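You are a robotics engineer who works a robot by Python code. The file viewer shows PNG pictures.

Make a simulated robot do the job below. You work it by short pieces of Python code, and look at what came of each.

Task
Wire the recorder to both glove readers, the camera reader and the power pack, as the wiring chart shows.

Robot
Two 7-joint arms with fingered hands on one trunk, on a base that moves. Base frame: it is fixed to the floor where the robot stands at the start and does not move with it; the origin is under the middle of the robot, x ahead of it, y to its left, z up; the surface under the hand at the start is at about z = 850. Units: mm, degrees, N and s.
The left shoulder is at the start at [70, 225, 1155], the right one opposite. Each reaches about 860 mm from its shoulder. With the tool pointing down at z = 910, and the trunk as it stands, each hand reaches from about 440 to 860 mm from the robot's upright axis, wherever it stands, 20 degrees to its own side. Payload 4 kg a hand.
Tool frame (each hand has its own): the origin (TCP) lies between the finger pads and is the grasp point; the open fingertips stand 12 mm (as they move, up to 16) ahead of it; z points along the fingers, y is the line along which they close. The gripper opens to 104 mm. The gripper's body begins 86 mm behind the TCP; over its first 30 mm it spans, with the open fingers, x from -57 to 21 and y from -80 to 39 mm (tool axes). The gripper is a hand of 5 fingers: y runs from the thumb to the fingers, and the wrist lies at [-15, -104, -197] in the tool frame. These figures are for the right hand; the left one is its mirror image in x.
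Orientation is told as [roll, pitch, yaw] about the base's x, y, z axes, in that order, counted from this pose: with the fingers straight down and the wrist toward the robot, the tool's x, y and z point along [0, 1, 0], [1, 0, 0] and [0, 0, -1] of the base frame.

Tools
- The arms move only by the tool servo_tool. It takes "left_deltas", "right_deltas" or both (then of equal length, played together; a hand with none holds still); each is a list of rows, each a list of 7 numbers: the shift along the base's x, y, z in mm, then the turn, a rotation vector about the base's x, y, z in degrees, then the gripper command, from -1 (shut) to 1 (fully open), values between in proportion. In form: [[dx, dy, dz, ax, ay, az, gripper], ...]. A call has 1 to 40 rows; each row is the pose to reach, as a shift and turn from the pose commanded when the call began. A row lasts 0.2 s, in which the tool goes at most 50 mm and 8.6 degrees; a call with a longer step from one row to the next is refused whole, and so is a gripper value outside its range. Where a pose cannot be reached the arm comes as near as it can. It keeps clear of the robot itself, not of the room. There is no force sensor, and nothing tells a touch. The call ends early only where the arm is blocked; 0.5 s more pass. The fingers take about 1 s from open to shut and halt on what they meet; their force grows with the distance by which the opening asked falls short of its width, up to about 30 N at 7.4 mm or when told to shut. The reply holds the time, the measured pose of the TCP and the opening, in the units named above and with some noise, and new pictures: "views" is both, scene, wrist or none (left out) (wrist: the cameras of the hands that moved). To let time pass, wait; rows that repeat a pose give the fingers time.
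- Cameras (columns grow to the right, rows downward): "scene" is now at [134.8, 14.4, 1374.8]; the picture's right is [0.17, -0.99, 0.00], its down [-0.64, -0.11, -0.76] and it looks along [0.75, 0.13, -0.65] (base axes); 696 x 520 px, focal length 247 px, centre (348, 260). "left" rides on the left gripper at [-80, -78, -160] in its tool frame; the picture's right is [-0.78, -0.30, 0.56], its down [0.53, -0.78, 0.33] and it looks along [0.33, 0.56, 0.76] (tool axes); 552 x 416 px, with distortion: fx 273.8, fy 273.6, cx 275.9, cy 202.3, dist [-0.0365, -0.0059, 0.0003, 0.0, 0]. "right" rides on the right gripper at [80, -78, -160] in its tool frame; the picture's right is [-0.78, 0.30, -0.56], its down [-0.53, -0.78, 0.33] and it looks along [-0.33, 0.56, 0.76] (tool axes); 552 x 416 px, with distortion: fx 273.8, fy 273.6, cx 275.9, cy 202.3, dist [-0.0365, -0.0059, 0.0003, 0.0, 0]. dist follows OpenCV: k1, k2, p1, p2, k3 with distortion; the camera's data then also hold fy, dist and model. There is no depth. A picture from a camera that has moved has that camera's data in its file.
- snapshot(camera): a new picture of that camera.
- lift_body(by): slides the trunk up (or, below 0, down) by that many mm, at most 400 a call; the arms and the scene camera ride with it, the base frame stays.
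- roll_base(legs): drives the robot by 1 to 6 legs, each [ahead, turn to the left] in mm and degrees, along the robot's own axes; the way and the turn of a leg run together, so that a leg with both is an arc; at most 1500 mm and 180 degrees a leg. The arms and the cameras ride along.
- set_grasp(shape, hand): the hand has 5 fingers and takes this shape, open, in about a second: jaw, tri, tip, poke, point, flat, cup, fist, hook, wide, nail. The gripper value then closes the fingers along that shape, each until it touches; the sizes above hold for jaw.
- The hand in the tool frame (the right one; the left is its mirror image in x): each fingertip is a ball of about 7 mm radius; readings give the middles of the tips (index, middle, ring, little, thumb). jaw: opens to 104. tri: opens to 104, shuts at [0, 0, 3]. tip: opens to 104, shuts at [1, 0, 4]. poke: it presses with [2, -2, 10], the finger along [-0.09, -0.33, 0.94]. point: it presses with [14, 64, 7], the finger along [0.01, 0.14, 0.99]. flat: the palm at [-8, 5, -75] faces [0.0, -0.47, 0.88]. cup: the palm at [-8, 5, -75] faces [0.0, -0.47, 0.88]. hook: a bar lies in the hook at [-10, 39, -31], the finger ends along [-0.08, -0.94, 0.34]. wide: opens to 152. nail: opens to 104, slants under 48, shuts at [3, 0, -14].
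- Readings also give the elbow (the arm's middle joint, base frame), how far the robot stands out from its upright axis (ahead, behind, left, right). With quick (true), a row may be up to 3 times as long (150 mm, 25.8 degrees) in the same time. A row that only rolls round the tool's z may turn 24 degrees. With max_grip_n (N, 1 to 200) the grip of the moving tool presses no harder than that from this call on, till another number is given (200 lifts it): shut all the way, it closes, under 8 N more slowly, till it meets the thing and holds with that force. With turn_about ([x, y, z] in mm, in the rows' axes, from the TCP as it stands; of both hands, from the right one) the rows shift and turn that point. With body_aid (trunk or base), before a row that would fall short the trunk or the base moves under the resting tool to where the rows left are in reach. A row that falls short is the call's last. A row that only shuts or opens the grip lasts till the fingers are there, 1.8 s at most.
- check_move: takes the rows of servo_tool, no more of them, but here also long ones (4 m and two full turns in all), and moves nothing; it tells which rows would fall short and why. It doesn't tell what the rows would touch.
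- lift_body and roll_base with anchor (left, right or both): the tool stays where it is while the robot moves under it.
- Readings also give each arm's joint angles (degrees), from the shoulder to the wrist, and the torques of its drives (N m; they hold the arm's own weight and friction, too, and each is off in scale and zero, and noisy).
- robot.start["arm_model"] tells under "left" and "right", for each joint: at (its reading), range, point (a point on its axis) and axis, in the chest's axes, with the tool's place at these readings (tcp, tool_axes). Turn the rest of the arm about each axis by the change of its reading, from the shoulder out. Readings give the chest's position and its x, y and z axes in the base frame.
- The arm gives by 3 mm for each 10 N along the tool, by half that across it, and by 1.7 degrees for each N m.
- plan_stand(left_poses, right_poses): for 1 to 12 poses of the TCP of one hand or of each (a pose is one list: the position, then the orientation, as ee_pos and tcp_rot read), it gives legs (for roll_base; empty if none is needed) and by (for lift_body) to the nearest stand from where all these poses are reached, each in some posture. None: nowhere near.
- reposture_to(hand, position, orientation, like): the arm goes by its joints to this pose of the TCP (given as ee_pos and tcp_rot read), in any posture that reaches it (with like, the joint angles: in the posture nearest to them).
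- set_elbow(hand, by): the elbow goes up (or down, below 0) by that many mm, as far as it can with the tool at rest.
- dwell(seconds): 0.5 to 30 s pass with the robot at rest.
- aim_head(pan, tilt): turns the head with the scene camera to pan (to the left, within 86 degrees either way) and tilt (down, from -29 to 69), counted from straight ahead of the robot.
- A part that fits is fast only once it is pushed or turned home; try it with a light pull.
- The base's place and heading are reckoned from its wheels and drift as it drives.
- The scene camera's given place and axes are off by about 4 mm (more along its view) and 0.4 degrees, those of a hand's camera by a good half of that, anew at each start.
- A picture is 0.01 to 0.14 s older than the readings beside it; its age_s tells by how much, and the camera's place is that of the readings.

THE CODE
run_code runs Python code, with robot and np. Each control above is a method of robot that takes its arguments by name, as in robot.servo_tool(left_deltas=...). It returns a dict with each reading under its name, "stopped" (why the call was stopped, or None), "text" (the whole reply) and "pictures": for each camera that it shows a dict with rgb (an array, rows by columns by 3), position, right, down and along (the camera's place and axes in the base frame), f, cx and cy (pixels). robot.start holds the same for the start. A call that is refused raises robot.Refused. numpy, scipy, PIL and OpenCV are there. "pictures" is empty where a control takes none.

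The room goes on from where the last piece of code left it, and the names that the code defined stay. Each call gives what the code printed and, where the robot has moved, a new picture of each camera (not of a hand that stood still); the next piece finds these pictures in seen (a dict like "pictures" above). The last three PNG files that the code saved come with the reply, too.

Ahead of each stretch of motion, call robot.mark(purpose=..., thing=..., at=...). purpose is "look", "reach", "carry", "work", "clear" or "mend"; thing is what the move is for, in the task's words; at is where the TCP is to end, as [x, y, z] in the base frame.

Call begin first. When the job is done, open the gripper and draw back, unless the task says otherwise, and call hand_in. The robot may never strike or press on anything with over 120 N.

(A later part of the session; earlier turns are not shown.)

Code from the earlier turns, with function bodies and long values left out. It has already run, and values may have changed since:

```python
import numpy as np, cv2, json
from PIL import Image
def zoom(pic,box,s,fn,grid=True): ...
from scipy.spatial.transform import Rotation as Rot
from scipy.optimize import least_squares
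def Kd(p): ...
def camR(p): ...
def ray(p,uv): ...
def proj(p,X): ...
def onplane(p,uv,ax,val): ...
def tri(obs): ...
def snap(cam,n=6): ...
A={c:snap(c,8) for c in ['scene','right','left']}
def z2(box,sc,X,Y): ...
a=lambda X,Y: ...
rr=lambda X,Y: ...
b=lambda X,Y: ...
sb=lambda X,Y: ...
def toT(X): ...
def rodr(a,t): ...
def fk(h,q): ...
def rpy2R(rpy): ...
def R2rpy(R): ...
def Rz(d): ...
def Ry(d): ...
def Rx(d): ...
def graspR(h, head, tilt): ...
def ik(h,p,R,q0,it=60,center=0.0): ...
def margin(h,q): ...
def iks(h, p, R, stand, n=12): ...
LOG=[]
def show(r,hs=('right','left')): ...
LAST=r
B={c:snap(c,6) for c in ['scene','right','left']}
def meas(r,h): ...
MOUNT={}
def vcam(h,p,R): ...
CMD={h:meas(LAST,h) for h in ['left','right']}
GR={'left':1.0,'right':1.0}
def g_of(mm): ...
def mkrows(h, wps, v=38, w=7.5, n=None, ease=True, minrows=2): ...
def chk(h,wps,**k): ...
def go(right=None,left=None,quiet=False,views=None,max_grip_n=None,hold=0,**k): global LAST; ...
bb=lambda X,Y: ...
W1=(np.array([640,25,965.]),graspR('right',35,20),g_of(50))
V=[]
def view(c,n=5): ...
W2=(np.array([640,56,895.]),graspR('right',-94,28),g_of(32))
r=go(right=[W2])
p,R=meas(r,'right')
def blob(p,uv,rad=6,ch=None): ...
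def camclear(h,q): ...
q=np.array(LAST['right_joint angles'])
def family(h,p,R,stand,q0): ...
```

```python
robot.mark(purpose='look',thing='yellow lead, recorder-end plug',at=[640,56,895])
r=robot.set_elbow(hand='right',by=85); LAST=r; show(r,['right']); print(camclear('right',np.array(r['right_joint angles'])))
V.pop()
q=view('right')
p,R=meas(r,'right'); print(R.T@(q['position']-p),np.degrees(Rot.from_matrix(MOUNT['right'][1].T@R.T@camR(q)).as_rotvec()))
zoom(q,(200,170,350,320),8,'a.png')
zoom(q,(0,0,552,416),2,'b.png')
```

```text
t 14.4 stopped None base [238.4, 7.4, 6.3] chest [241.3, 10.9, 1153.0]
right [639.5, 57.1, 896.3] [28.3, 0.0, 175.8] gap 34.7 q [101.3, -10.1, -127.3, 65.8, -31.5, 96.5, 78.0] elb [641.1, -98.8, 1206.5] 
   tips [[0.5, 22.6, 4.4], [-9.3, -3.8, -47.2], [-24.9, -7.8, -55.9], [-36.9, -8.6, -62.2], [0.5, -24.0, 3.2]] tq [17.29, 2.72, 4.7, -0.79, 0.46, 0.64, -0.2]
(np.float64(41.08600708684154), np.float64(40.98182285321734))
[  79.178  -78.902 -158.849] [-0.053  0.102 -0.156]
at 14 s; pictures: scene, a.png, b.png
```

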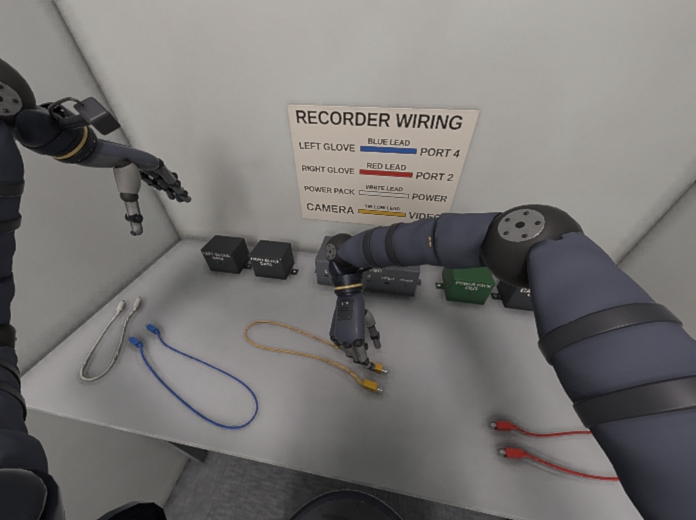

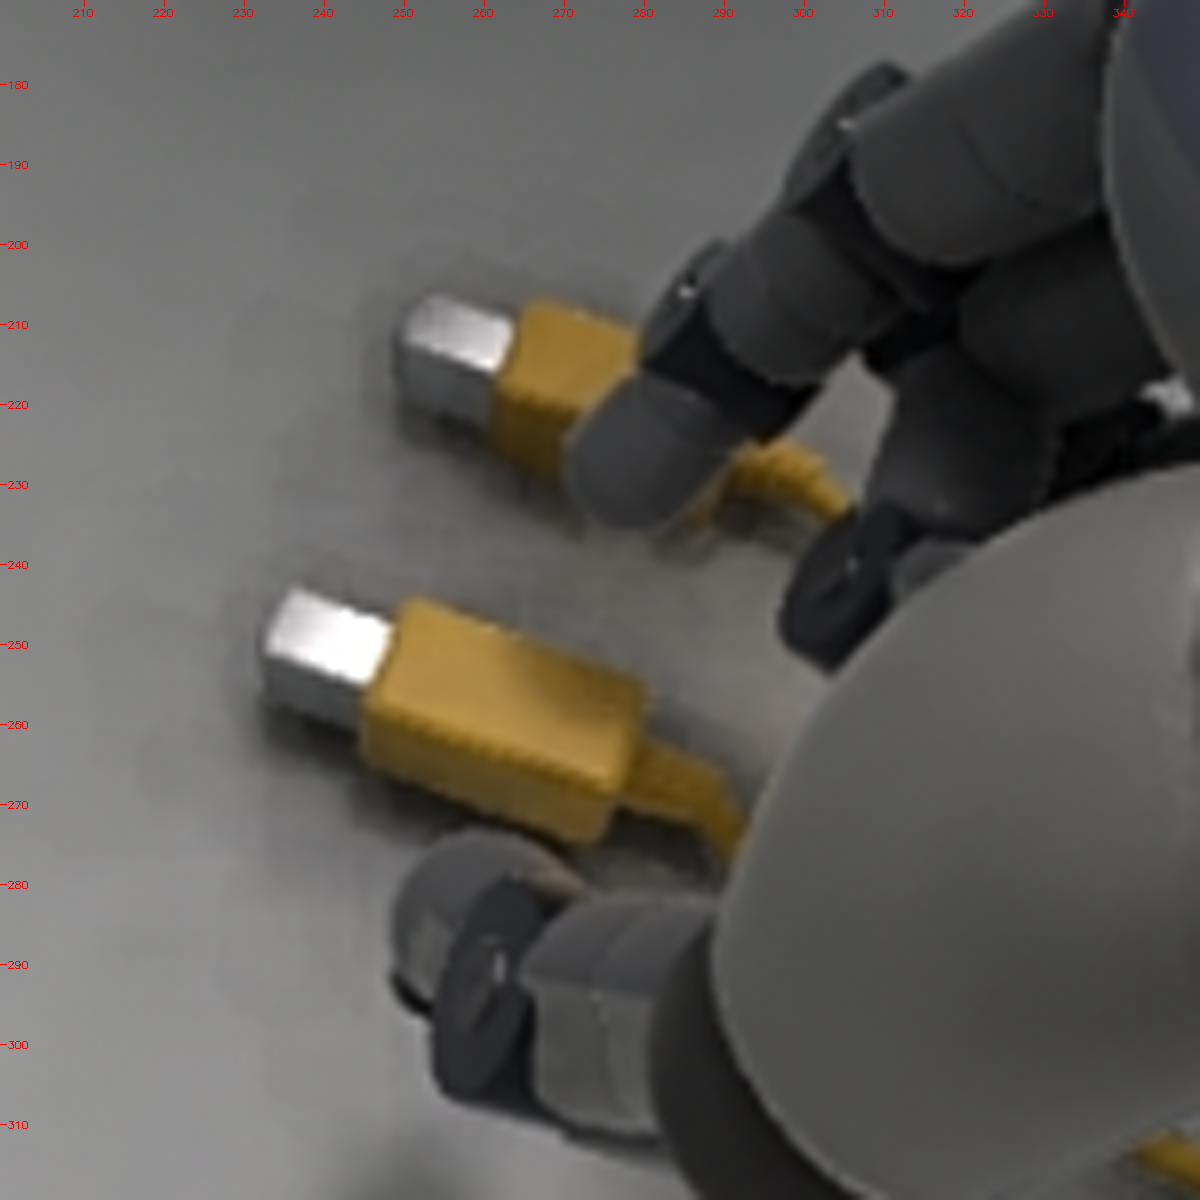

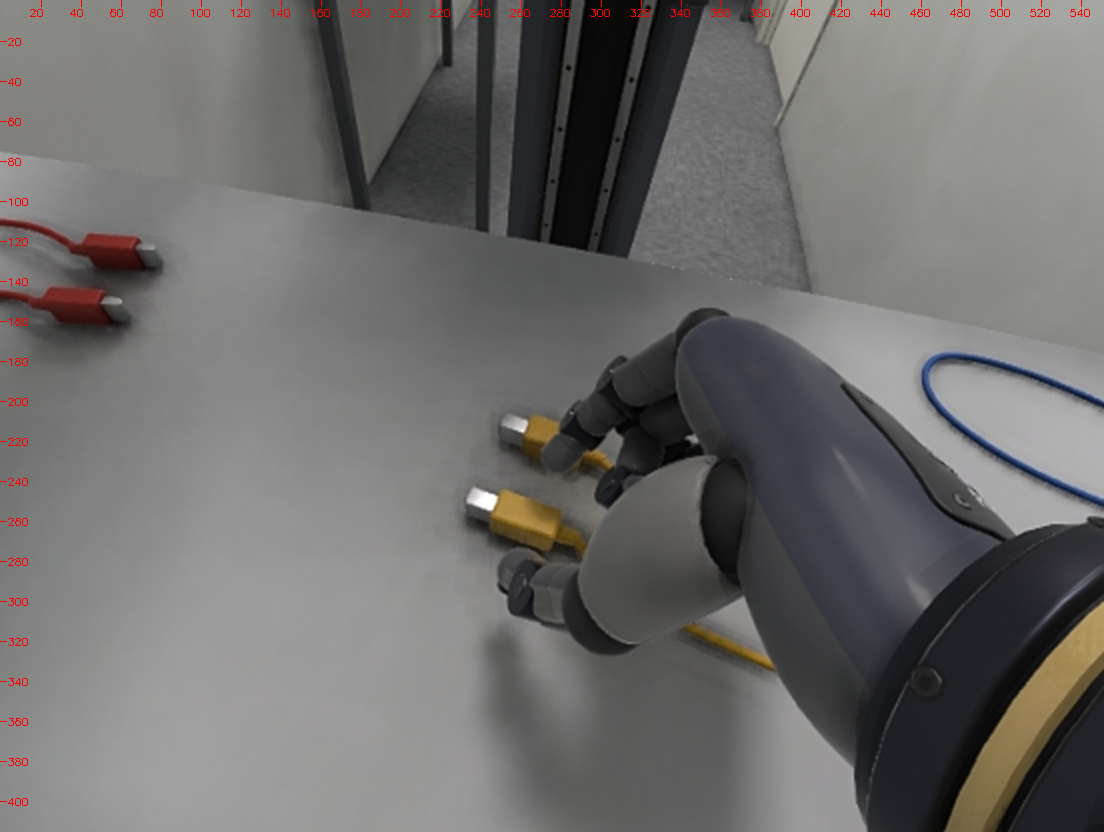

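```python
for ep,D in ((0,A),(1,B)):
    for c in D: D[c]['cam']=c; D[c]['ep']=ep
for q in V: q['ep']=1
EP=1
def view(c,n=5):
    q=snap(c,n); q['cam']=c; q['ep']=EP; q['rd']={k:v for k,v in LAST.items() if k!='pictures'}; q['cmd']=dict(CMD); q['id']=len(V); V.append(q); return q
SC1=view('scene')
cc=lambda X,Y:z2((0,20),5,X,Y)
hint=[(A['scene'],dict(p1=a(570,199),p2=a(626,201),p3=a(683,203),p4=a(739,204),vid=a(810,207),pow=a(882,209),RG=a(327,190),LG=a(123,182),PP=a(1121,217),CAM=a(1342,225)),3),
(A['left'],dict(p1=z2((200,0),5,838,347),p2=z2((200,0),5,922,272),p3=z2((200,0),5,1009,197),p4=z2((200,0),5,1099,120),RG=z2((200,0),5,497,647)),5),
(A['right'],dict(p1=z2((60,0),4,173,361),p2=z2((60,0),4,267,414),p3=z2((60,0),4,357,465),p4=z2((60,0),4,442,516),vid=z2((60,0),4,542,574),pow=z2((60,0),4,636,630),CAM=z2((70,170),5,1331,278)),5),
(B['scene'],dict(p1=bb(147,321),p2=bb(246,334),p3=bb(345,346),p4=bb(446,358),vid=bb(573,373),pow=bb(705,390)),3),
(B['right'],dict(p1=(102,92),p2=(125,105),p3=(148,118),p4=(169,131),vid=(194,146),pow=(218,160)),5),
(B['left'],dict(p1=(491,111),p2=(519,94),p3=(546,77)),5),
(V[0],dict(p3=cc(134,749),p4=cc(352,663),vid=cc(590,570),pow=cc(797,492),PP=cc(1305,308),CAM=(321,61)),10)]
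OBS=[]
def montage(items,fn,sc=8,rad=10,cols=10):
    tiles=[]
    for p,uv,name in items:
        x,y=int(round(uv[0])),int(round(uv[1])); im=cv2.copyMakeBorder(p['rgbf'],rad,rad,rad,rad,cv2.BORDER_REPLICATE)[y:y+2*rad+1,x:x+2*rad+1]
        im=np.clip(im*(110/np.median(im)),0,255).astype(np.uint8); im=cv2.resize(im,None,fx=sc,fy=sc,interpolation=cv2.INTER_CUBIC)
        cv2.circle(im,(int((uv[0]-x+rad+.5)*sc),int((uv[1]-y+rad+.5)*sc)),2,(255,0,0),-1); cv2.putText(im,name,(2,12),0,0.4,(255,255,0),1); tiles.append(im)
    while len(tiles)%cols: tiles.append(tiles[0]*0)
    Image.fromarray(np.vstack([np.hstack(tiles[i:i+cols]) for i in range(0,len(tiles),cols)])).save(fn)
for p,d,rad in hint:
    for k,uv in d.items():
        OBS.append((p,k,blob(p,uv,rad if k not in('pow','PP','CAM','RG','LG') else min(rad,4))))
montage([(p,uv,k+p['cam'][0]) for p,k,uv in OBS],'a.png',sc=7)
zoom(V[1],(0,105,100,175),12,'b.png')
```

```text
at 14 s; pictures: a.png, b.png
```

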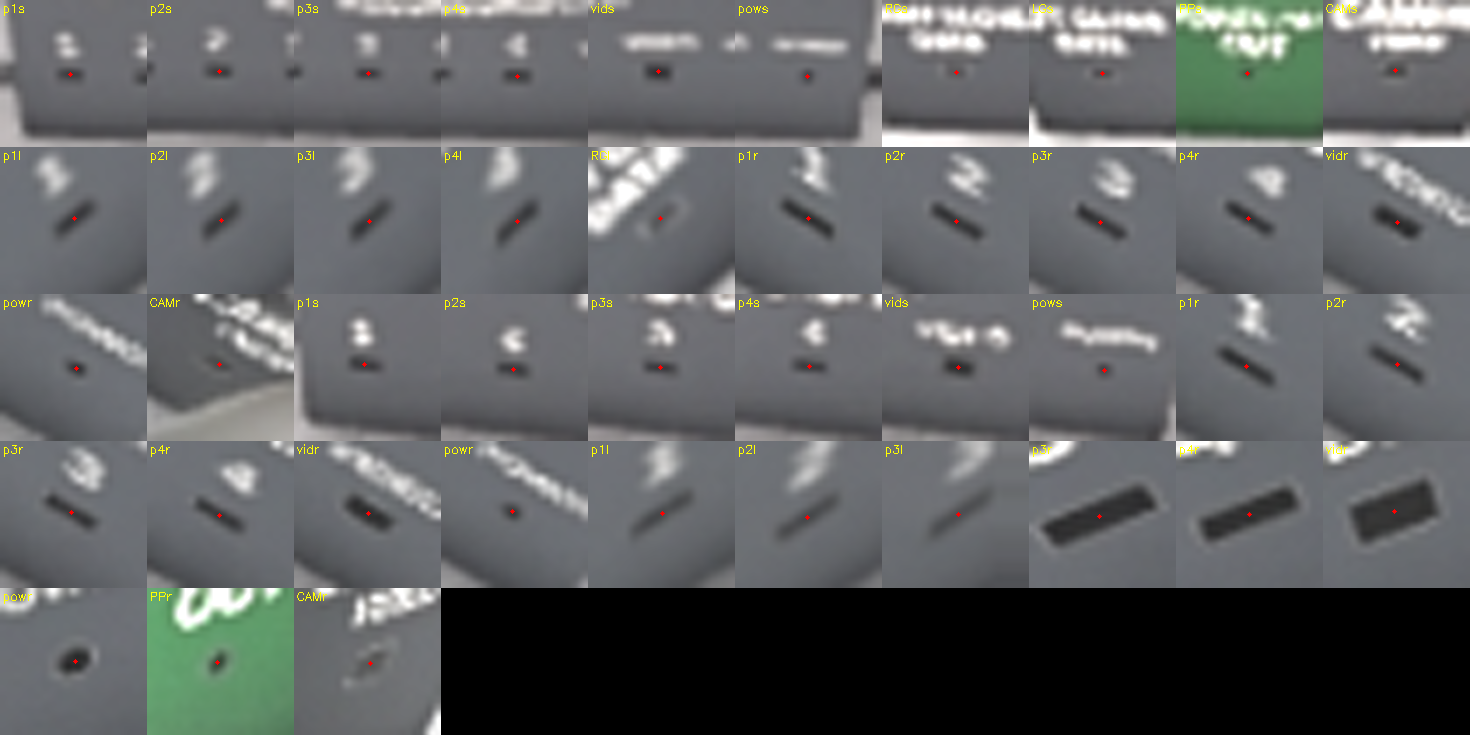

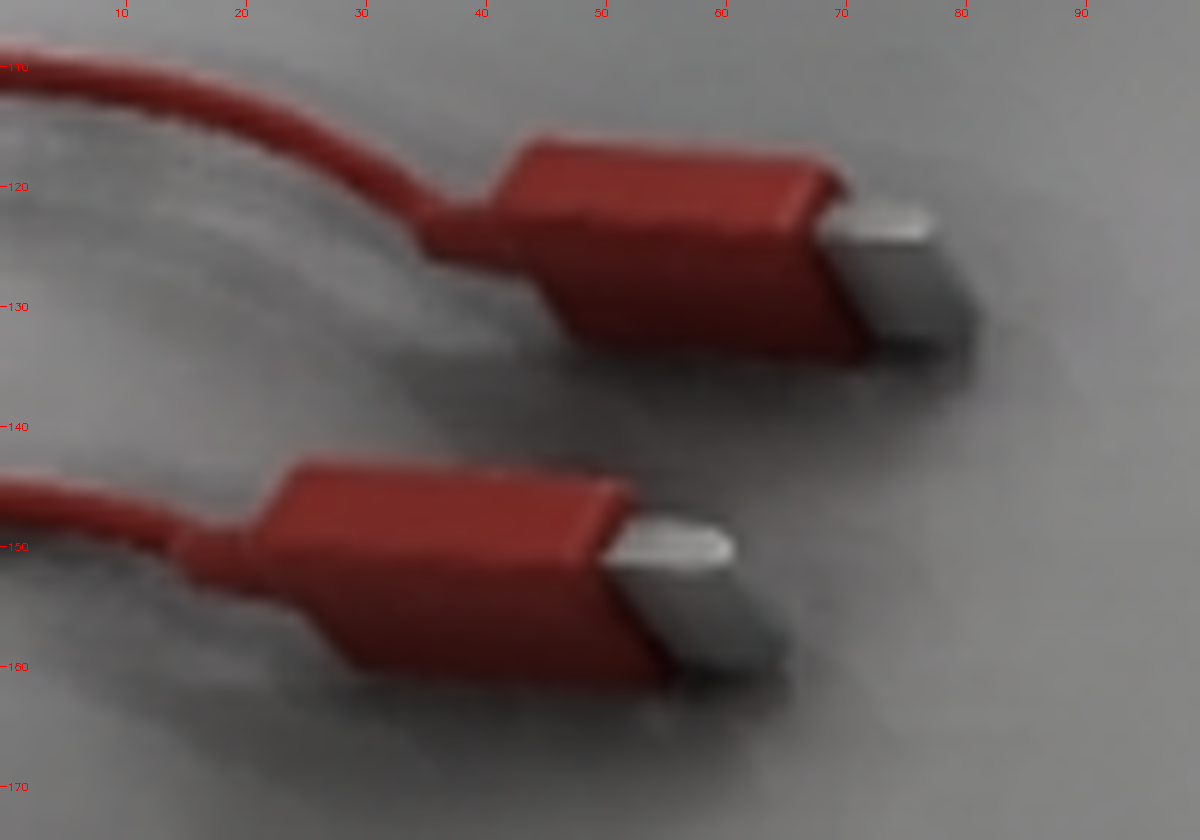

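```python
CAL={c:np.zeros(6) for c in ['scene','left','right']}; DRIFT={1:np.zeros(3),0:np.zeros(3)}
def Rv(v): return Rot.from_rotvec(np.radians(v)).as_matrix()
def campose(p,cal=None,drift=None,pert=None):
    m=(cal or CAL)[p['cam']]; d=(drift or DRIFT).get(p['ep'],np.zeros(3)); e=p.get('pert',np.zeros(6)) if pert is None else pert
    if '_R' not in p: U,_,Vt=np.linalg.svd(camR(p)); p['_R']=U@Vt
    R=p['_R']; o=np.array(p['position'])+R@m[:3]; R=R@Rv(m[3:])
    c=o+R@np.array([0,0,0.]); R=Rv(e[3:])@R; o=o+e[:3]
    D=Rz(d[2]); piv=np.array([800,0,0.]); return D@(o-piv)+piv+np.r_[d[:2],0],D@R
def pj(p,oR,X):
    o,R=oR; c=(np.atleast_2d(X)-o)@R; n=c[:,:2]/c[:,2:]
    if p['cam']=='scene': return n*p['f']+[p['cx']-.5,p['cy']-.5]
    d=p['dist']; r2=(n**2).sum(1,keepdims=True); x,y=n[:,:1],n[:,1:]
    m=n*(1+d[0]*r2+d[1]*r2**2)+np.c_[2*d[2]*x*y+d[3]*(r2+2*x*x),d[2]*(r2+2*y*y)+2*d[3]*x*y]
    return m*[p['f'],p['fy']]+[p['cx'],p['cy']]
def cv(p):
    o,R=campose(p); q=dict(p); q.update(position=o,right=R[:,0],down=R[:,1],along=R[:,2])
    if p['cam']=='scene': q['cx']=p['cx']-.5;q['cy']=p['cy']-.5
    return q
v0=lambda X,Y:z2((205,280),10,X,Y); v1=lambda X,Y:z2((200,170),8,X,Y)
# corners of the plug tops
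OBS+= [(V[0],'y1_fl',v0(383,147)),(V[1],'y1_fl',v1(366,698)),(V[0],'y1_fr',v0(448,256)),(V[1],'y1_fr',v1(406,597)),(V[0],'y1_bl',v0(132,293)),(V[1],'y1_bl',v1(617,793)),(V[0],'y1_br',v0(196,416)),(V[1],'y1_br',v1(650,682)),
 (V[0],'y2_fl',v0(585,520)),(V[1],'y2_fl',v1(495,392)),(V[0],'y2_fr',v0(660,648)),(V[1],'y2_fr',v1(530,299))]
PT={'p1':[840,232,895],'p2':[843,193,895],'p3':[847,153,895],'p4':[850,114,895],'vid':[854,65,895],'pow':[860,16,895],'RG':[820,402,895],'LG':[805,550,895],'PP':[880,-145,895],'CAM':[892,-292,895]}
for k in 'y1_fl y1_fr y1_bl y1_br y2_fl y2_fr'.split(): PT[k]=[630,50,865]
PT={k:np.array(v,float) for k,v in PT.items()}
SOCK=['p1','p2','p3','p4','vid','pow']
def BA(sp=0.4,sr=0.06,verbose=True):
    views=[];
    for p,k,uv in OBS:
        if not any(p is w for w in views): views.append(p)
    keys=sorted({k for _,k,_ in OBS}); eps=sorted({p['ep'] for p in views}-{1}); cams=list(CAL)
    per=[[(k,uv) for p,k,uv in OBS if p is w] for w in views]
    x0=np.r_[np.concatenate([CAL[c] for c in cams]),np.concatenate([DRIFT.get(e,np.zeros(3)) for e in eps]),np.concatenate([w.get('pert',np.zeros(6)) for w in views]),np.concatenate([PT[k] for k in keys])]
    def un(x):
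        cal={c:x[6*i:6*i+6] for i,c in enumerate(cams)};i0=18
        dr={e:x[i0+3*i:i0+3*i+3] for i,e in enumerate(eps)};dr[1]=np.zeros(3);i0+=3*len(eps)
        pe=x[i0:i0+6*len(views)].reshape(-1,6);i0+=6*len(views)
        return cal,dr,pe,dict(zip(keys,x[i0:].reshape(-1,3)))
    def res(x,rep=False):
        cal,dr,pe,pt=un(x);out=[]
        for w,ob,e in zip(views,per,pe):
            d=pj(w,campose(w,cal,dr,e),np.array([pt[k] for k,_ in ob]))-np.array([uv for _,uv in ob])
            sg=np.array([0.2 if k in SOCK else 0.45 for k,_ in ob])[:,None]
            out.append((d/sg).ravel()); out.append(e/np.r_[[sp]*3,[sr]*3])
            if rep: print(w['cam'],w['ep'],w.get('id'),'rms',np.sqrt((d**2).mean()).round(2),'max',abs(d).max().round(2),'pert',e.round(2))
        for c in cams: out.append(cal[c]/(np.r_[3,3,5,.4,.4,.4] if c=='scene' else np.r_[1.8,1.8,2.8,.25,.25,.25]))
        for e in eps: out.append(dr[e]/[8,8,1])
        Sx=np.array([pt[k] for k in SOCK]); d=Sx[-1]-Sx[0]; n=np.array([-d[1],d[0],0]);n/=np.linalg.norm(n)
        out.append((Sx[1:-1]-Sx[0])@n/0.05); out.append((Sx[1:,2]-Sx[0,2])/0.05)
        out.append(np.array([(pt[k][2]-Sx[0,2])/SZ for k in ['RG','LG','PP','CAM'] if k in pt]))
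        return np.concatenate(out)
    sol=least_squares(res,x0,loss='soft_l1',f_scale=2,max_nfev=40)
    cal,dr,pe,pt=un(sol.x); CAL.update(cal);DRIFT.update(dr);PT.update(pt)
    for w,e in zip(views,pe): w['pert']=e
    if verbose:
        res(sol.x,True); print('cost',sol.cost,CAL,DRIFT)
        sd=np.sqrt(np.diag(np.linalg.pinv(sol.jac.T@sol.jac))); s2=un(sd)
        print('sd',s2[0])
        for k in keys: print(k,pt[k].round(1),s2[3][k].round(1))
        d=PT['p1']-PT['pow']; print('face yaw',np.degrees(np.arctan2(-d[0],d[1])))
SZ=3.0
BA()
```

```text
scene 0 None rms 0.28 max 0.81 pert [ 0.1  -0.03 -0.25 -0.01  0.05 -0.02]
left 0 None rms 0.29 max 0.76 pert [ 0.03 -0.03 -0.12  0.01  0.01  0.  ]
right 0 None rms 0.12 max 0.2 pert [-0.3  -0.21 -0.2  -0.03  0.09 -0.  ]
scene 1 None rms 0.18 max 0.43 pert [ 0.25  0.12  0.03  0.01 -0.05  0.01]
right 1 None rms 0.11 max 0.26 pert [ 0.51  0.02  0.17 -0.02 -0.17  0.02]
left 1 None rms 0.1 max 0.15 pert [ 0.09  0.1   0.05  0.   -0.01  0.01]
right 1 0 rms 9.65 max 26.24 pert [ 0.82  1.02  0.19  0.05 -0.28  0.02]
right 1 1 rms 13.47 max 35.79 pert [ 0.45  0.49 -0.38  0.04 -0.07 -0.02]
cost 992.6455733830802 {'scene': array([-0.047, -0.318,  1.765,  0.202,  0.063,  0.218]), 'left': array([-0.155, -0.239,  0.671, -0.106, -0.275, -0.052]), 'right': array([-1.806,  1.119, -0.541,  0.258, -0.345,  0.317])} {1: array([0., 0., 0.]), 0: array([-0.757, -1.81 ,  0.247])}
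sd {'scene': array([2.393, 2.498, 2.545, 0.206, 0.195, 0.173]), 'left': array([1.575, 1.5  , 2.177, 0.181, 0.187, 0.167]), 'right': array([1.449, 1.38 , 1.995, 0.161, 0.203, 0.193])}
CAM [ 891.7 -292.4  894.7] [2.7 3.6 3.4]
LG [804.8 550.6 895.4] [5.9 5.3 4.2]
PP [ 878.4 -146.   894. ] [2.9 2.9 3.5]
RG [819.9 403.4 895.3] [3.8 2.1 3.9]
p1 [838.9 232.1 895.1] [1.8 1.2 2.9]
p2 [842.8 192.7 895.1] [1.8 1.2 2.9]
p3 [846.7 153.4 895.1] [1.8 1.2 2.9]
p4 [850.6 114.  895.1] [1.8 1.2 2.9]
pow [860.3  15.9 895.1] [1.9 1.5 2.9]
vid [855.   65.1 895.1] [1.8 1.3 2.9]
y1_bl [636.1  55.3 864. ] [ 5.6 10.1 21.9]
y1_br [629.7  58.  863.9] [ 4.6  7.6 14.9]
y1_fl [635.   43.8 864.4] [ 9.5  3.3 21. ]
y1_fr [628.7  41.7 867.1] [1.7 1.9 7. ]
y2_fl [623.3  46.4 866.2] [29.5  7.8 87. ]
y2_fr [622.4  49.7 866.5] [ 59.4  15.7 168.4]
face yaw 5.6625382652352885
at 14 s; pictures: none, as the robot has not moved
```

```python
def initpts(keys):
    for k in keys:
        ob=[(cv(p),uv) for p,kk,uv in OBS if kk==k]
        if len(ob)>1: PT[k]=tri(ob)[0]
initpts([k for k in PT if k[0]=='y'])
BA()
def facepts(p,uv,ref,yaw):
    o,v=ray(cv(p),uv); n=np.array([np.cos(np.radians(yaw)),np.sin(np.radians(yaw)),0]); X=o+v*((ref-o)@n)/(v@n); return Rz(-yaw)@(X-ref)
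for uv in [cc(558,568),cc(615,547),cc(623,573),cc(566,595)]: print('vid',facepts(V[0],uv,PT['vid'],5.66))
for uv in [cc(92,753),cc(168,726),cc(178,742),cc(103,772)]: print('p3',facepts(V[0],uv,PT['p3'],5.66))
for uv in [cc(785,495),cc(810,490),cc(796,481),cc(798,503)]: print('pow',facepts(V[0],uv,PT['pow'],5.66))
for uv in [cc(890,270),cc(904,560),cc(0,947),cc(0,548)]: print('box',facepts(V[0],uv,PT['pow'],5.66))
```

```text
scene 0 None rms 0.09 max 0.24 pert [-0.06 -0.02  0.02  0.    0.01 -0.01]
left 0 None rms 0.12 max 0.21 pert [ 0.07  0.03  0.01  0.01 -0.01  0.01]
right 0 None rms 0.11 max 0.27 pert [-0.02 -0.02 -0.15  0.    0.02  0.  ]
scene 1 None rms 0.09 max 0.21 pert [ 0.06  0.02 -0.03  0.   -0.01  0.  ]
right 1 None rms 0.06 max 0.13 pert [ 0.04 -0.01  0.09 -0.01 -0.02  0.01]
left 1 None rms 0.08 max 0.1 pert [-0.08  0.03 -0.03  0.    0.01 -0.  ]
right 1 0 rms 0.11 max 0.31 pert [-0.02  0.03  0.02  0.01 -0.01 -0.02]
right 1 1 rms 0.13 max 0.23 pert [ 0.01 -0.06  0.07 -0.01  0.    0.01]
cost 10.480253151038765 {'scene': array([0.153, 0.334, 0.879, 0.012, 0.151, 0.235]), 'left': array([-0.849,  0.919,  1.869, -0.184, -0.238,  0.024]), 'right': array([-1.29 ,  0.006, -1.697, -0.023, -0.17 ,  0.115])} {1: array([0., 0., 0.]), 0: array([-4.624, -2.453,  0.08 ])}
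sd {'scene': array([2.374, 2.424, 2.215, 0.194, 0.186, 0.164]), 'left': array([1.586, 1.473, 2.215, 0.178, 0.179, 0.16 ]), 'right': array([0.81 , 1.22 , 1.98 , 0.138, 0.163, 0.166])}
CAM [ 893.3 -301.6  888.7] [2.5 2.9 3.1]
LG [808.6 557.1 888.9] [5.7 4.6 4. ]
PP [ 877.8 -151.2  888.9] [2.6 2.4 3.1]
RG [823.7 407.1 887.9] [3.5 1.7 3.6]
p1 [840.  232.  888.9] [1.6 0.9 2.7]
p2 [843.9 192.1 888.9] [1.6 0.9 2.7]
p3 [847.8 152.4 888.9] [1.6 0.9 2.7]
p4 [851.7 112.4 888.9] [1.6 0.9 2.7]
pow [861.5  12.7 888.9] [1.7 1.1 2.7]
vid [856.6  62.7 888.9] [1.6 1.  2.7]
y1_bl [640.4  64.2 865.5] [0.6 0.5 3.5]
y1_br [627.7  64.9 864.8] [0.7 0.5 3.5]
y1_fl [638.1  37.4 867. ] [0.6 0.6 3.6]
y1_fr [626.1  38.  866.3] [0.8 0.6 3.5]
y2_fl [598.9  40.4 864.6] [1.1 0.6 3.4]
y2_fr [585.7  41.1 864.3] [1.2 0.6 3.3]
face yaw 5.601988614527536
vid [0.    6.404 4.172]
vid [-0.    -6.255  4.079]
vid [-0.    -6.371 -4.198]
vid [ 0.     6.635 -4.219]
p3 [0.    6.063 3.086]
p3 [-0.    -6.801  2.233]
p3 [-0.    -6.499 -2.698]
p3 [ 0.     6.735 -2.557]
pow [0.    3.457 0.879]
pow [-0.    -2.915 -0.427]
pow [0.    0.298 3.873]
pow [-0.     0.503 -3.054]
box [  0.    -26.934  52.723]
box [  0.    -27.229 -36.694]
box [ -0.    181.658 -36.126]
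box [ -0.    137.681  52.9  ]
at 14 s; pictures: none, as the robot has not moved
```

```python
from scipy.ndimage import map_coordinates, gaussian_filter
# plug frame: origin at centre of the body's front face, x toward the nose, y along the nose's long side, z along its short side
DIM={'y':dict(L=27,W=16,H=12,l=12,w=12,h=7.7,r=1.0),'r':dict(L=27,W=16,H=10,l=12,w=12,h=4.5,r=1.0)}
DIM['b']=DIM['r']
def parts(d): return [(np.array([-d['L']/2,0,0]),np.array([d['L'],d['W'],d['H']])/2,d['r'],'body'),(np.array([d['l']/2-1.5,0,0]),np.array([d['l']-1,d['w'],d['h']])/2,0.1,'nose')]
def hitbox(o,X,c,hs):
    v=X-o; t1=(c-hs-o)/v; t2=(c+hs-o)/v; tn=np.minimum(t1,t2).max(-1); tf=np.maximum(t1,t2).min(-1); return (tn<tf)&(tn<0.998)
def edgelist(d,o):
    E=[];PS=parts(d)
    for pi,(c,hs,r,nm) in enumerate(PS):
        for ax in range(3):
            i,j=[k for k in range(3) if k!=ax]
            for si in(-1,1):
                for sj in(-1,1):
                    vi=si*(o[i]-c[i])>hs[i]; vj=sj*(o[j]-c[j])>hs[j]
                    if not(vi or vj) or (nm=='nose' and ax!=0): continue
                    n=max(2,int(2*hs[ax]/1.5))
                    for t in np.linspace(-1,1,n)*(1-1.2/hs[ax]): E.append((pi,ax,i,j,si,sj,t,vi and vj))
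    return E
def edgepts(d,o,E):
    PS=parts(d); E=np.array(E,float); pi,ax,i,j=[E[:,k].astype(int) for k in range(4)]; si,sj,t,cr=E[:,4:].T; I=np.eye(3)
    c=np.array([p[0] for p in PS])[pi];r=np.array([p[2] for p in PS])[pi][:,None];hs=np.array([p[1] for p in PS])[pi]-r
    dg=I[i]*si[:,None]+I[j]*sj[:,None]; X=c+hs*(dg+I[ax]*t[:,None])
    n=np.cross(I[ax],X-o);n/=np.linalg.norm(n,axis=1)[:,None];n*=np.sign((n*dg).sum(1))[:,None]
    n=np.where(cr[:,None]>0,dg/2**.5,n); return X+r*n,I[ax],n
def chroma(p,col):
    k='_ch'+col
    if k not in p:
        im=p['rgbf']; Rr,G,Bl=im[...,0],im[...,1],im[...,2]
        p[k]={'y':(Rr+G)/2-Bl,'r':Rr-(G+Bl)/2,'b':Bl-Rr}[col]/(im.mean(2)+25)
    return p[k]
def findedges(p,oR,col,pos,R,rad,mask=None,use=('sil','crease','nose')):
    d=DIM[col]; o=R.T@(oR[0]-pos); E=edgelist(d,o); X,Tn,N=edgepts(d,o,E); PS=parts(d); out=[]
    W=lambda Y:pj(p,oR,Y@R.T+pos)
    uv=W(X); tg=W(X+Tn*.5)-uv; tg/=np.linalg.norm(tg,axis=1)[:,None]; nr=np.c_[-tg[:,1],tg[:,0]]; nr*=np.where(((W(X+N*.5)-uv)*nr).sum(1)<0,-1,1)[:,None]
    lum=np.log(p['rgbf'].mean(2)+15); ch=chroma(p,col); ss=np.arange(-rad-1,rad+1.01,.25)
    for e,x,u,n,t in zip(E,X,uv,nr,tg):
        kind='nose' if e[0]==1 else ('crease' if e[7] else 'sil')
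        if kind not in use: continue
        c,hs,_,_=PS[1-e[0]]
        if hitbox(o,x,c,hs+(0.6 if e[0]==0 else 0.3)): continue
        if e[0]==0 and not e[7] and hitbox(o,o+(x-o)*1.3,np.array([-d['L']-4,0,0]),np.array([4,4.5,4.5])) and x[0]<-d['L']+1.5: continue
        if not(3<u[0]<p['rgb'].shape[1]-4 and 3<u[1]<p['rgb'].shape[0]-4): continue
        if mask is not None and mask[int(u[1]+.5),int(u[0]+.5)]: continue
        im=ch if kind=='sil' else lum
        pr=np.mean([map_coordinates(im,(u+k*t+ss[:,None]*n).T[::-1],order=1) for k in(-.7,0,.7)],0)
        g=pr[:-6]-pr[6:]; sc=(ss[:-6]+ss[6:])/2
        if kind!='sil': g=abs(g)
        k=np.argmax(g*np.exp(-sc**2/(2*(rad*1.0)**2)))
        while 0<k<len(g)-1 and max(g[k-1],g[k+1])>g[k]: k+=1 if g[k+1]>g[k-1] else -1
        if k in(0,len(g)-1) or g[k]<(0.12 if kind=='sil' else 0.06): continue
        sl=slice(max(0,k-3),k+4); w=np.clip(g[sl]-.6*g[k],0,None); s0=(w*sc[sl]).sum()/w.sum()
        out.append((e,u+s0*n,n,kind))
    return out
def fitplug(views,col,pos,R,prior=(5,5,5,20,20,20),dims=(),rads=(4,2.5,1.5,1.5),masks=None,use=('sil','crease','nose'),verbose=True):
    pos0,Rp=np.array(pos,float),R.copy(); d=DIM[col]; d0=[d[k] for k in dims]; x=np.r_[np.zeros(6),d0]; oRs=[p['oR'] if 'oR' in p else campose(p) for p in views]
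    get=lambda x:(pos0+x[:3],Rp@Rv(x[3:6]))
    for rad in rads:
        ps,Rr=get(x); ED=[findedges(p,oR,col,ps,Rr,rad,None if masks is None else masks[i],use if rad<3 else ('sil',)) for i,(p,oR) in enumerate(zip(views,oRs))]
        def res(x):
            ps,Rr=get(x); dd=dict(d); dd.update(zip(dims,x[6:])); out=[x[:6]/prior,(x[6:]-d0)/2]
            for p,oR,ed in zip(views,oRs,ED):
                if not ed: continue
                X,_,_=edgepts(dd,Rr.T@(oR[0]-ps),[e[0] for e in ed]); uv=pj(p,oR,X@Rr.T+ps)
                out.append(((uv-np.array([e[1] for e in ed]))*np.array([e[2] for e in ed])).sum(1)/0.6)
            return np.concatenate(out)
        sol=least_squares(res,x,loss='cauchy',f_scale=1.0); x=sol.x; d.update(zip(dims,x[6:]))
    ps,Rr=get(x)
    if verbose: print('fit',ps.round(2),'hd/pitch/roll',hpr(Rr).round(1),'n',[len(e) for e in ED],'med',(np.median(abs(sol.fun[len(x):]))*.6).round(2),'sd',np.sqrt(np.diag(np.linalg.pinv(sol.jac.T@sol.jac))).round(2),{k:round(d[k],2) for k in dims})
    return ps,Rr,ED
def hpr(R): return Rot.from_matrix(R).as_euler('ZYX',degrees=True)
def plugR(hd,pitch=0,roll=0): return Rot.from_euler('ZYX',[hd,pitch,roll],degrees=True).as_matrix()
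def overlay(items,fn,size=480,span=30,extra=None):
    tiles=[]
    for it in items:
        p,col,pos,R=it[:4]; ed=it[4] if len(it)>4 else []
        oR=p['oR'] if 'oR' in p else campose(p); c=pj(p,oR,pos-R[:,0]*6)[0]; dep=(pos-oR[0])@oR[1][:,2]; rad=int(max(12,span*p['f']/dep)); x,y=int(c[0]),int(c[1])
        im=cv2.copyMakeBorder(p['rgbf'],300,300,300,300,cv2.BORDER_CONSTANT)[y+300-rad:y+300+rad,x+300-rad:x+300+rad]; sc=size/(2*rad)
        im=np.clip(im*min(2.5,120/(np.median(im)+1)),0,255).astype(np.uint8); im=cv2.resize(im,(size,size),interpolation=cv2.INTER_CUBIC)
        T=lambda u:(int((u[0]-x+rad+.5)*sc),int((u[1]-y+rad+.5)*sc))
        if col in DIM:
            o=R.T@(oR[0]-pos); E=edgelist(DIM[col],o); X,_,_=edgepts(DIM[col],o,E)
            for u in pj(p,oR,X@R.T+pos): cv2.circle(im,T(u),1,(0,255,255),-1)
        for e in ed: cv2.circle(im,T(e[1]),1,(255,0,255),-1)
        if extra is not None:
            for u in pj(p,oR,extra): cv2.circle(im,T(u),2,(0,255,0),-1)
        tiles.append(im)
    Image.fromarray(np.hstack(tiles)).save(fn)
pos,R,ED=fitplug([V[0],V[1]],'y',[632,37.5,858],plugR(-93,0,90),dims=('L','W','H','w','h'))
Y1=(pos,R)
pos2,R2,ED2=fitplug([V[0],V[1]],'y',[592,40.5,858],plugR(-93,0,90),prior=(5,5,5,5,1,10)); Y2=(pos2,R2)
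overlay([(V[0],'y',pos,R,ED[0]),(V[1],'y',pos,R,ED[1]),(V[0],'y',pos2,R2,ED2[0])],'a.png')
```

```text
fit [633.09  37.26 859.79] hd/pitch/roll [-94.6  -3.9  98.3] n [106, 94] med 0.2 sd [0.11 0.15 0.32 0.74 0.47 1.17 0.25 0.49 0.15 0.59 0.29] {'L': np.float64(27.35), 'W': np.float64(14.96), 'H': np.float64(13.92), 'w': np.float64(9.26), 'h': np.float64(8.02)}
fit [592.68  41.15 858.5 ] hd/pitch/roll [-95.8   1.9  92. ] n [110, 74] med 0.28 sd [0.13 0.15 0.33 0.77 0.47 1.25] {}
at 14 s; pictures: a.png
```

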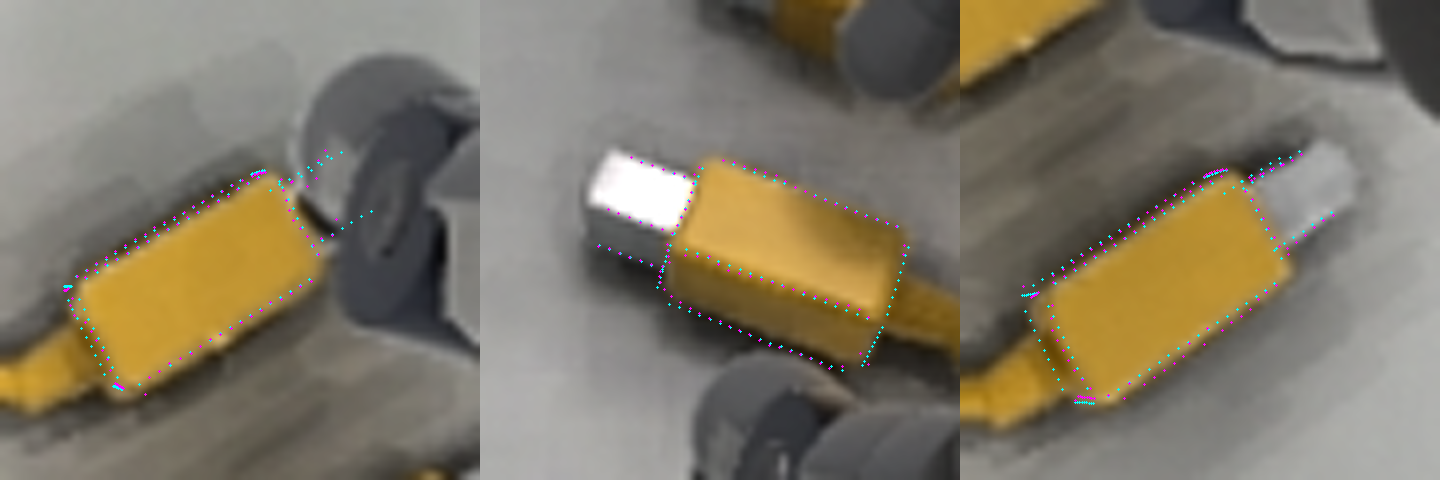

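```python
def chroma(p,col):
    k='_ch2'+col
    if k not in p:
        im=p['rgbf']; Rr,G,Bl=im[...,0],im[...,1],im[...,2]
        p[k]={'y':(Rr+G)/2-Bl,'r':Rr-(G+Bl)/2,'b':Bl-Rr}[col]/70.
    return p[k]
DIM['y']=dict(L=27,W=16,H=12,l=12,w=12,h=7.7,r=1.0)
pos,R,ED=fitplug([V[0],V[1]],'y',[632,37.5,858],plugR(-93,0,90),prior=(5,5,5,.2,.2,10),dims=('L','W','H','w','h'))
Y1=(pos,R)
pos2,R2,ED2=fitplug([V[0],V[1]],'y',[592,40.5,858],plugR(-93,0,90),prior=(5,5,5,.2,.2,10)); Y2=(pos2,R2)
overlay([(V[0],'y',pos,R,ED[0]),(V[1],'y',pos,R,ED[1]),(V[0],'y',pos2,R2,ED2[0])],'a.png')
ref=np.array([638.1,37.4,866]); 
for uv in [v1(366,698),v1(360,752),v1(617,793),v1(598,845)]: print('side',facepts(V[1],uv,ref+[0.3,0,0],-4))
for uv in [v1(263,643),v1(262,692),v1(363,680),v1(357,730)]: print('nose side',facepts(V[1],uv,ref-[2,0,0],-4))
for uv in [v1(263,643),v1(298,588),v1(392,622),v1(365,680)]: print('nose top',onplane(cv(V[1]),uv,2,864))
zoom(V[1],(225,235,300,285),18,'b.png')
```

```text
fit [632.61  37.07 859.1 ] hd/pitch/roll [-93.1  -4.3  92.4] n [87, 94] med 0.2 sd [0.13 0.15 0.41 0.88 0.19 0.92 0.24 0.59 0.18 0.77 0.28] {'L': np.float64(27.49), 'W': np.float64(15.41), 'H': np.float64(13.37), 'w': np.float64(11.09), 'h': np.float64(7.84)}
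fit [592.16  41.09 857.43] hd/pitch/roll [-95.3   2.3  89.9] n [113, 77] med 0.29 sd [0.11 0.13 0.3  0.2  0.51 1.1 ] {}
side [-0.     0.039  1.628]
side [  0.     -0.179 -13.6  ]
side [-0.    26.711 -0.668]
side [ -0.     26.695 -16.775]
nose side [  0.    -11.691   0.751]
nose side [  0.    -11.961 -12.457]
nose side [ 0.    -0.937  0.085]
nose side [  0.     -1.213 -13.917]
nose top [634.167  25.343 864.   ]
nose top [627.307  26.898 864.   ]
nose top [628.236  37.313 864.   ]
nose top [635.142  36.468 864.   ]
at 14 s; pictures: a.png, b.png
```

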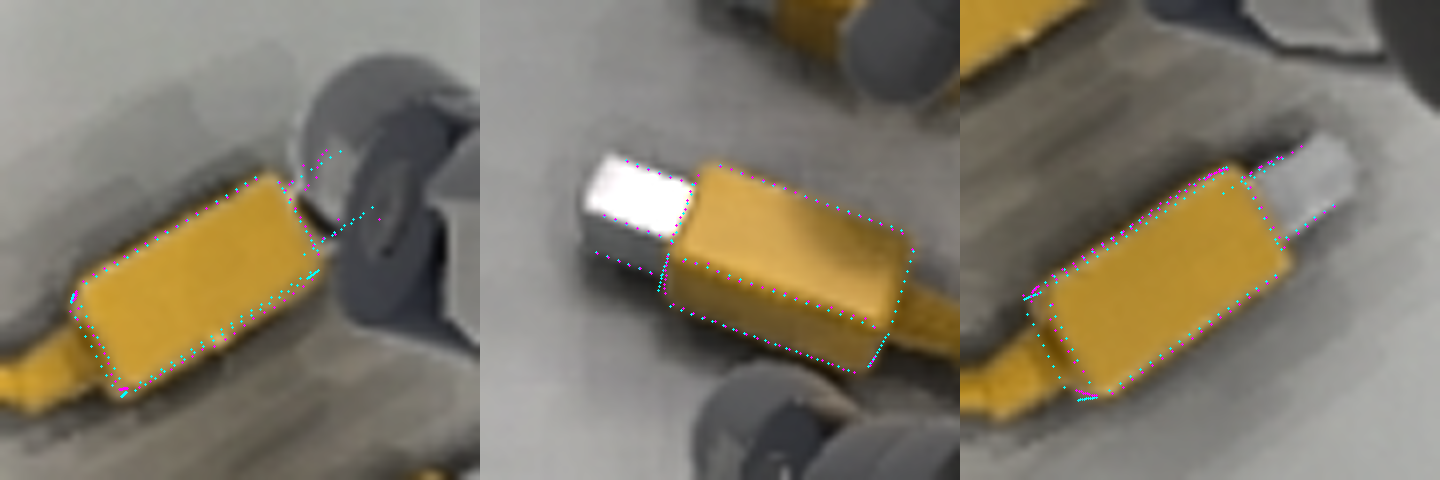

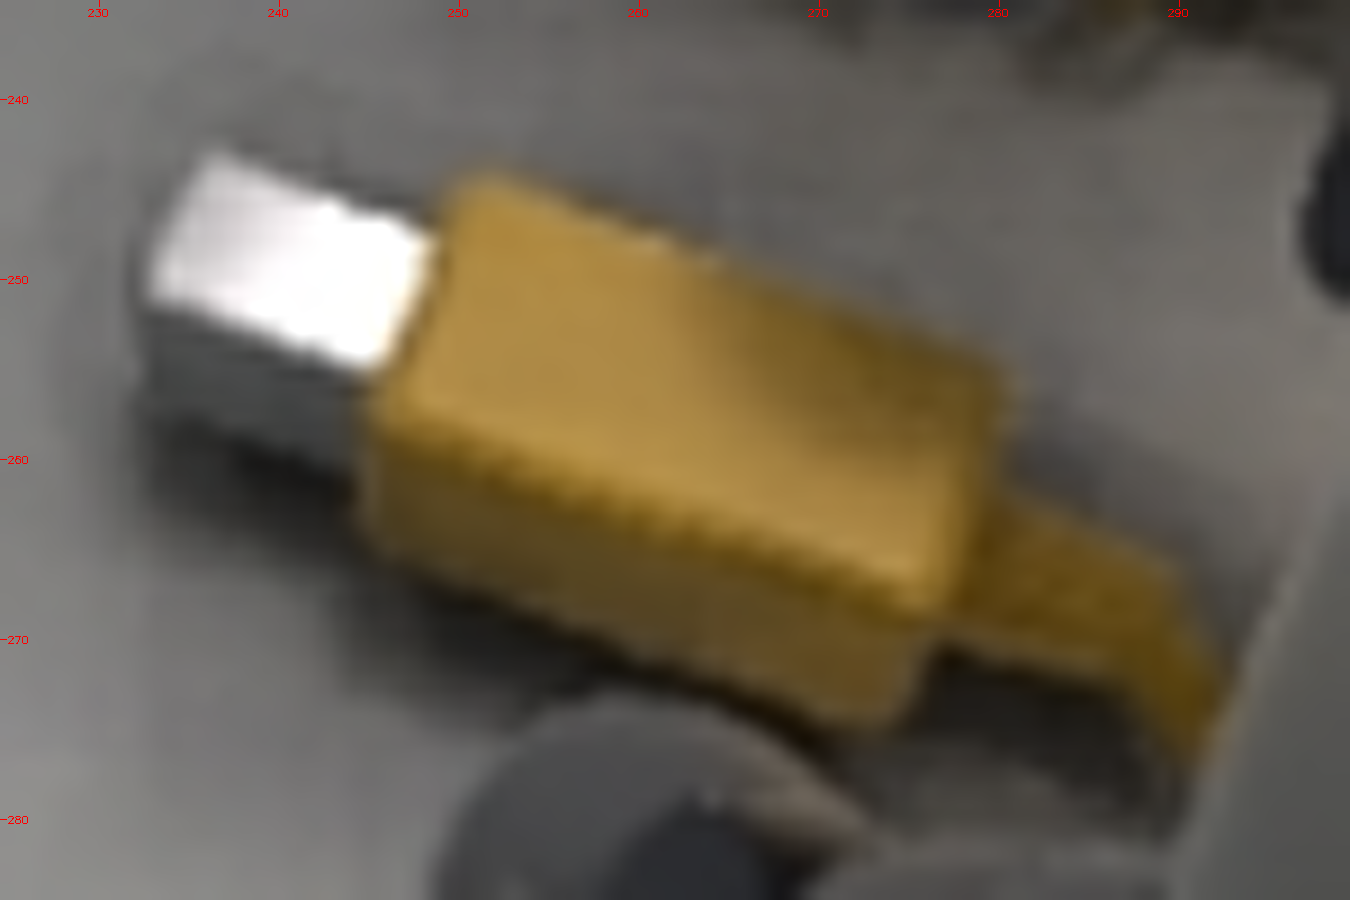

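```python
def tipsW(r,h):
    p,R=meas(r,h); return np.array(r[h+'_fingertips'])@R.T+p
def drawballs(q,h,fn,box=(225,195,325,315),sc=9,extra=None):
    zoom(q,box,sc,fn); im=np.array(Image.open(fn)); oR=campose(q)
    for X in tipsW(q['rd'],h)[[0,4]]:
        u=pj(q,oR,X)[0]; rad=7*q['f']/((X-oR[0])@oR[1][:,2]); cv2.circle(im,(int((u[0]-box[0]+.5)*sc),int((u[1]-box[1]+.5)*sc)),int(rad*sc),(0,255,0),1)
    Image.fromarray(im).save(fn)
drawballs(V[1],'right','a.png')
print(tipsW(LAST,'right'))
```

```text
[[616.776  56.236 892.663]
 [645.528  87.305 933.45 ]
 [650.826 104.824 933.714]
 [652.616 118.282 933.572]
 [663.292  53.39  893.72 ]]
at 14 s; pictures: a.png
```

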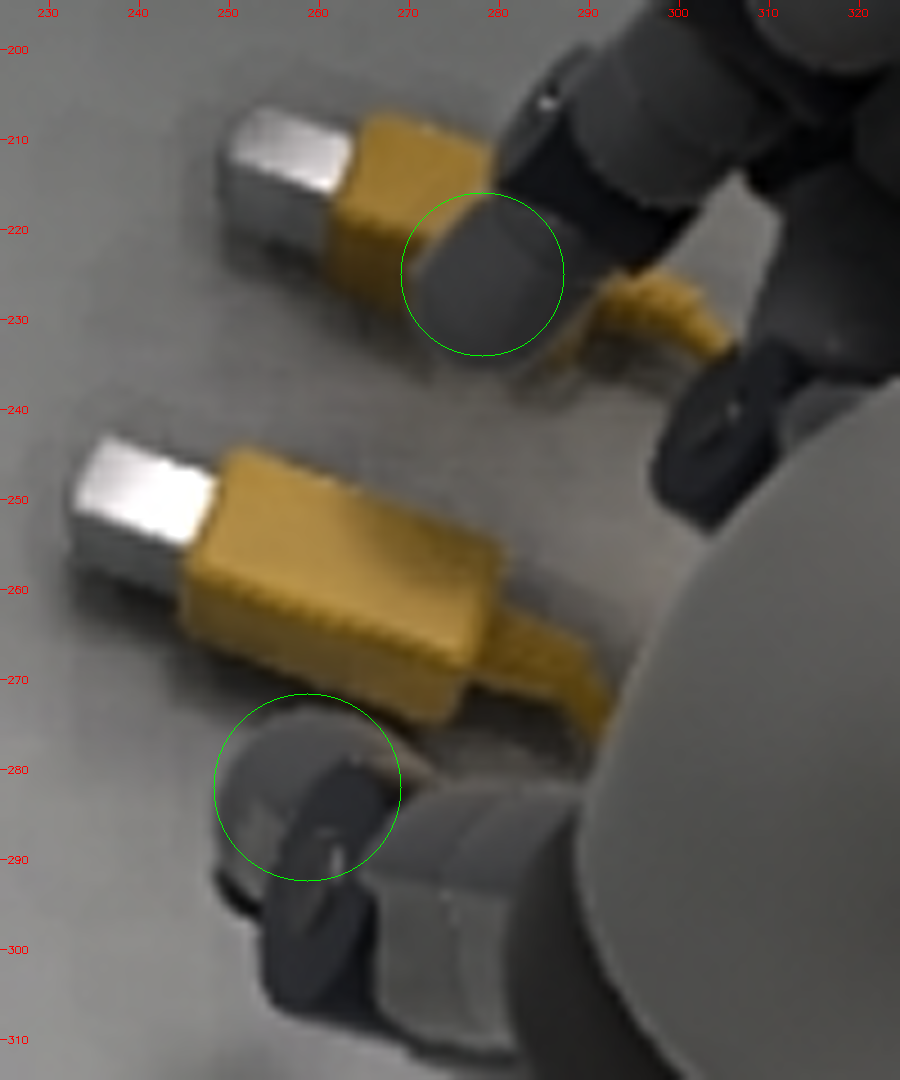

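```python
ZT=850.5
BALL=np.array([0.5,0,3.8])
def tcp_for(h,R,mid):  # TCP that puts the middle between the two tip balls at mid
    return np.array(mid,float)-R@(BALL*[1 if h=='right' else -1,1,1])
def tipping(h,front,hd,H,W,side,half=23.0,back=15,tilt=28,finger=None):
    # side=+1: the plug falls to its left; the finger on the other side pushes
    R=graspR(h,hd,tilt); f=np.array([np.cos(np.radians(hd)),np.sin(np.radians(hd)),0]); e=side*np.array([-f[1],f[0],0])
    piv=np.r_[front[:2],ZT]-f*back+e*H/2
    k=(W-16)
    path=[(-H-10.5,20+k),(-H-9.5,12.5+k),(-H-6.5,13+k),(-H-0.5,18+k),(-H+7,21+k)]
    return [(tcp_for(h,R,piv+e*(a+half)+[0,0,z]),R,None) for a,z in path],piv,e,f
wp,piv,e,f=tipping('right',np.array([632.7,37.2]),-93.5,13,16,+1)
for w in wp: print(w[0])
robot.mark(purpose='work',thing='yellow lead, recorder-end plug (tip it onto its flat side)',at=wp[-1][0].tolist())
def rows_at(h,wps):
    p0,Rs=CMD[h]; g=GR[h]; rows=[]
    for p,R,gg in wps:
        g=g if gg is None else gg; rows.append(list(np.r_[p-p0,np.degrees(Rot.from_matrix(R@Rs.T).as_rotvec()),g]))
    return rows,(wps[-1][0],wps[-1][1]),g
def play(h,wps,quiet=False,**k):
    global LAST
    rows,c,g=rows_at(h,wps); r=robot.servo_tool(**{h+'_deltas':[[float(x) for x in w] for w in rows]},**k); LAST=r; CMD[h]=c; GR[h]=g
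    LOG.append((dict(CMD),{k:v for k,v in r.items() if k!='pictures'}))
    if r['stopped']: print('STOPPED',r['stopped'],r['text'][:600])
    p,R=meas(r,h); e=p-CMD[h][0]; er=np.degrees(Rot.from_matrix(R@CMD[h][1].T).as_rotvec())
    if not quiet: print(h,'t',r['time'],'pos',p,'err',e.round(1),er.round(2),'gap',r[h+'_finger_gap'],'q',np.round(r[h+'_joint angles']).astype(int),'elb',np.round(r[h+'_elbow']).astype(int),'tips',r[h+'_fingertips'][0],r[h+'_fingertips'][4],'tq',r[h+'_joint torques'])
    return r
def lerp(a,b,t): return (a[0]+(b[0]-a[0])*t,Rot.from_rotvec(Rot.from_matrix(b[1]@a[1].T).as_rotvec()*t).as_matrix()@a[1],b[2] if len(b)>2 else None)
seq=[lerp(CMD['right'],wp[0],.5),wp[0],wp[1],wp[1],wp[2],lerp(wp[2],wp[3],.5),wp[3],lerp(wp[3],wp[4],.5),wp[4]]
r=play('right',seq)
q=view('right'); drawballs(q,'right','a.png')
```

```text
[639.74   54.027 873.62 ]
[640.739  53.966 866.12 ]
[643.733  53.783 866.62 ]
[649.722  53.417 871.62 ]
[657.208  52.959 874.62 ]
right t 16.5 pos [658.   53.3 874.4] err [ 0.8  0.3 -0.2] [-0.09  0.11 -0.2 ] gap 34.7 q [  92   -7 -117   60  -45  103   81] elb [ 654 -113 1153] tips [0.5, 22.6, 4.4] [0.5, -24.0, 3.2] tq [17.76, 0.06, 4.4, -0.06, 0.55, 0.52, -0.26]
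at 17 s; pictures: scene, right, a.png
```

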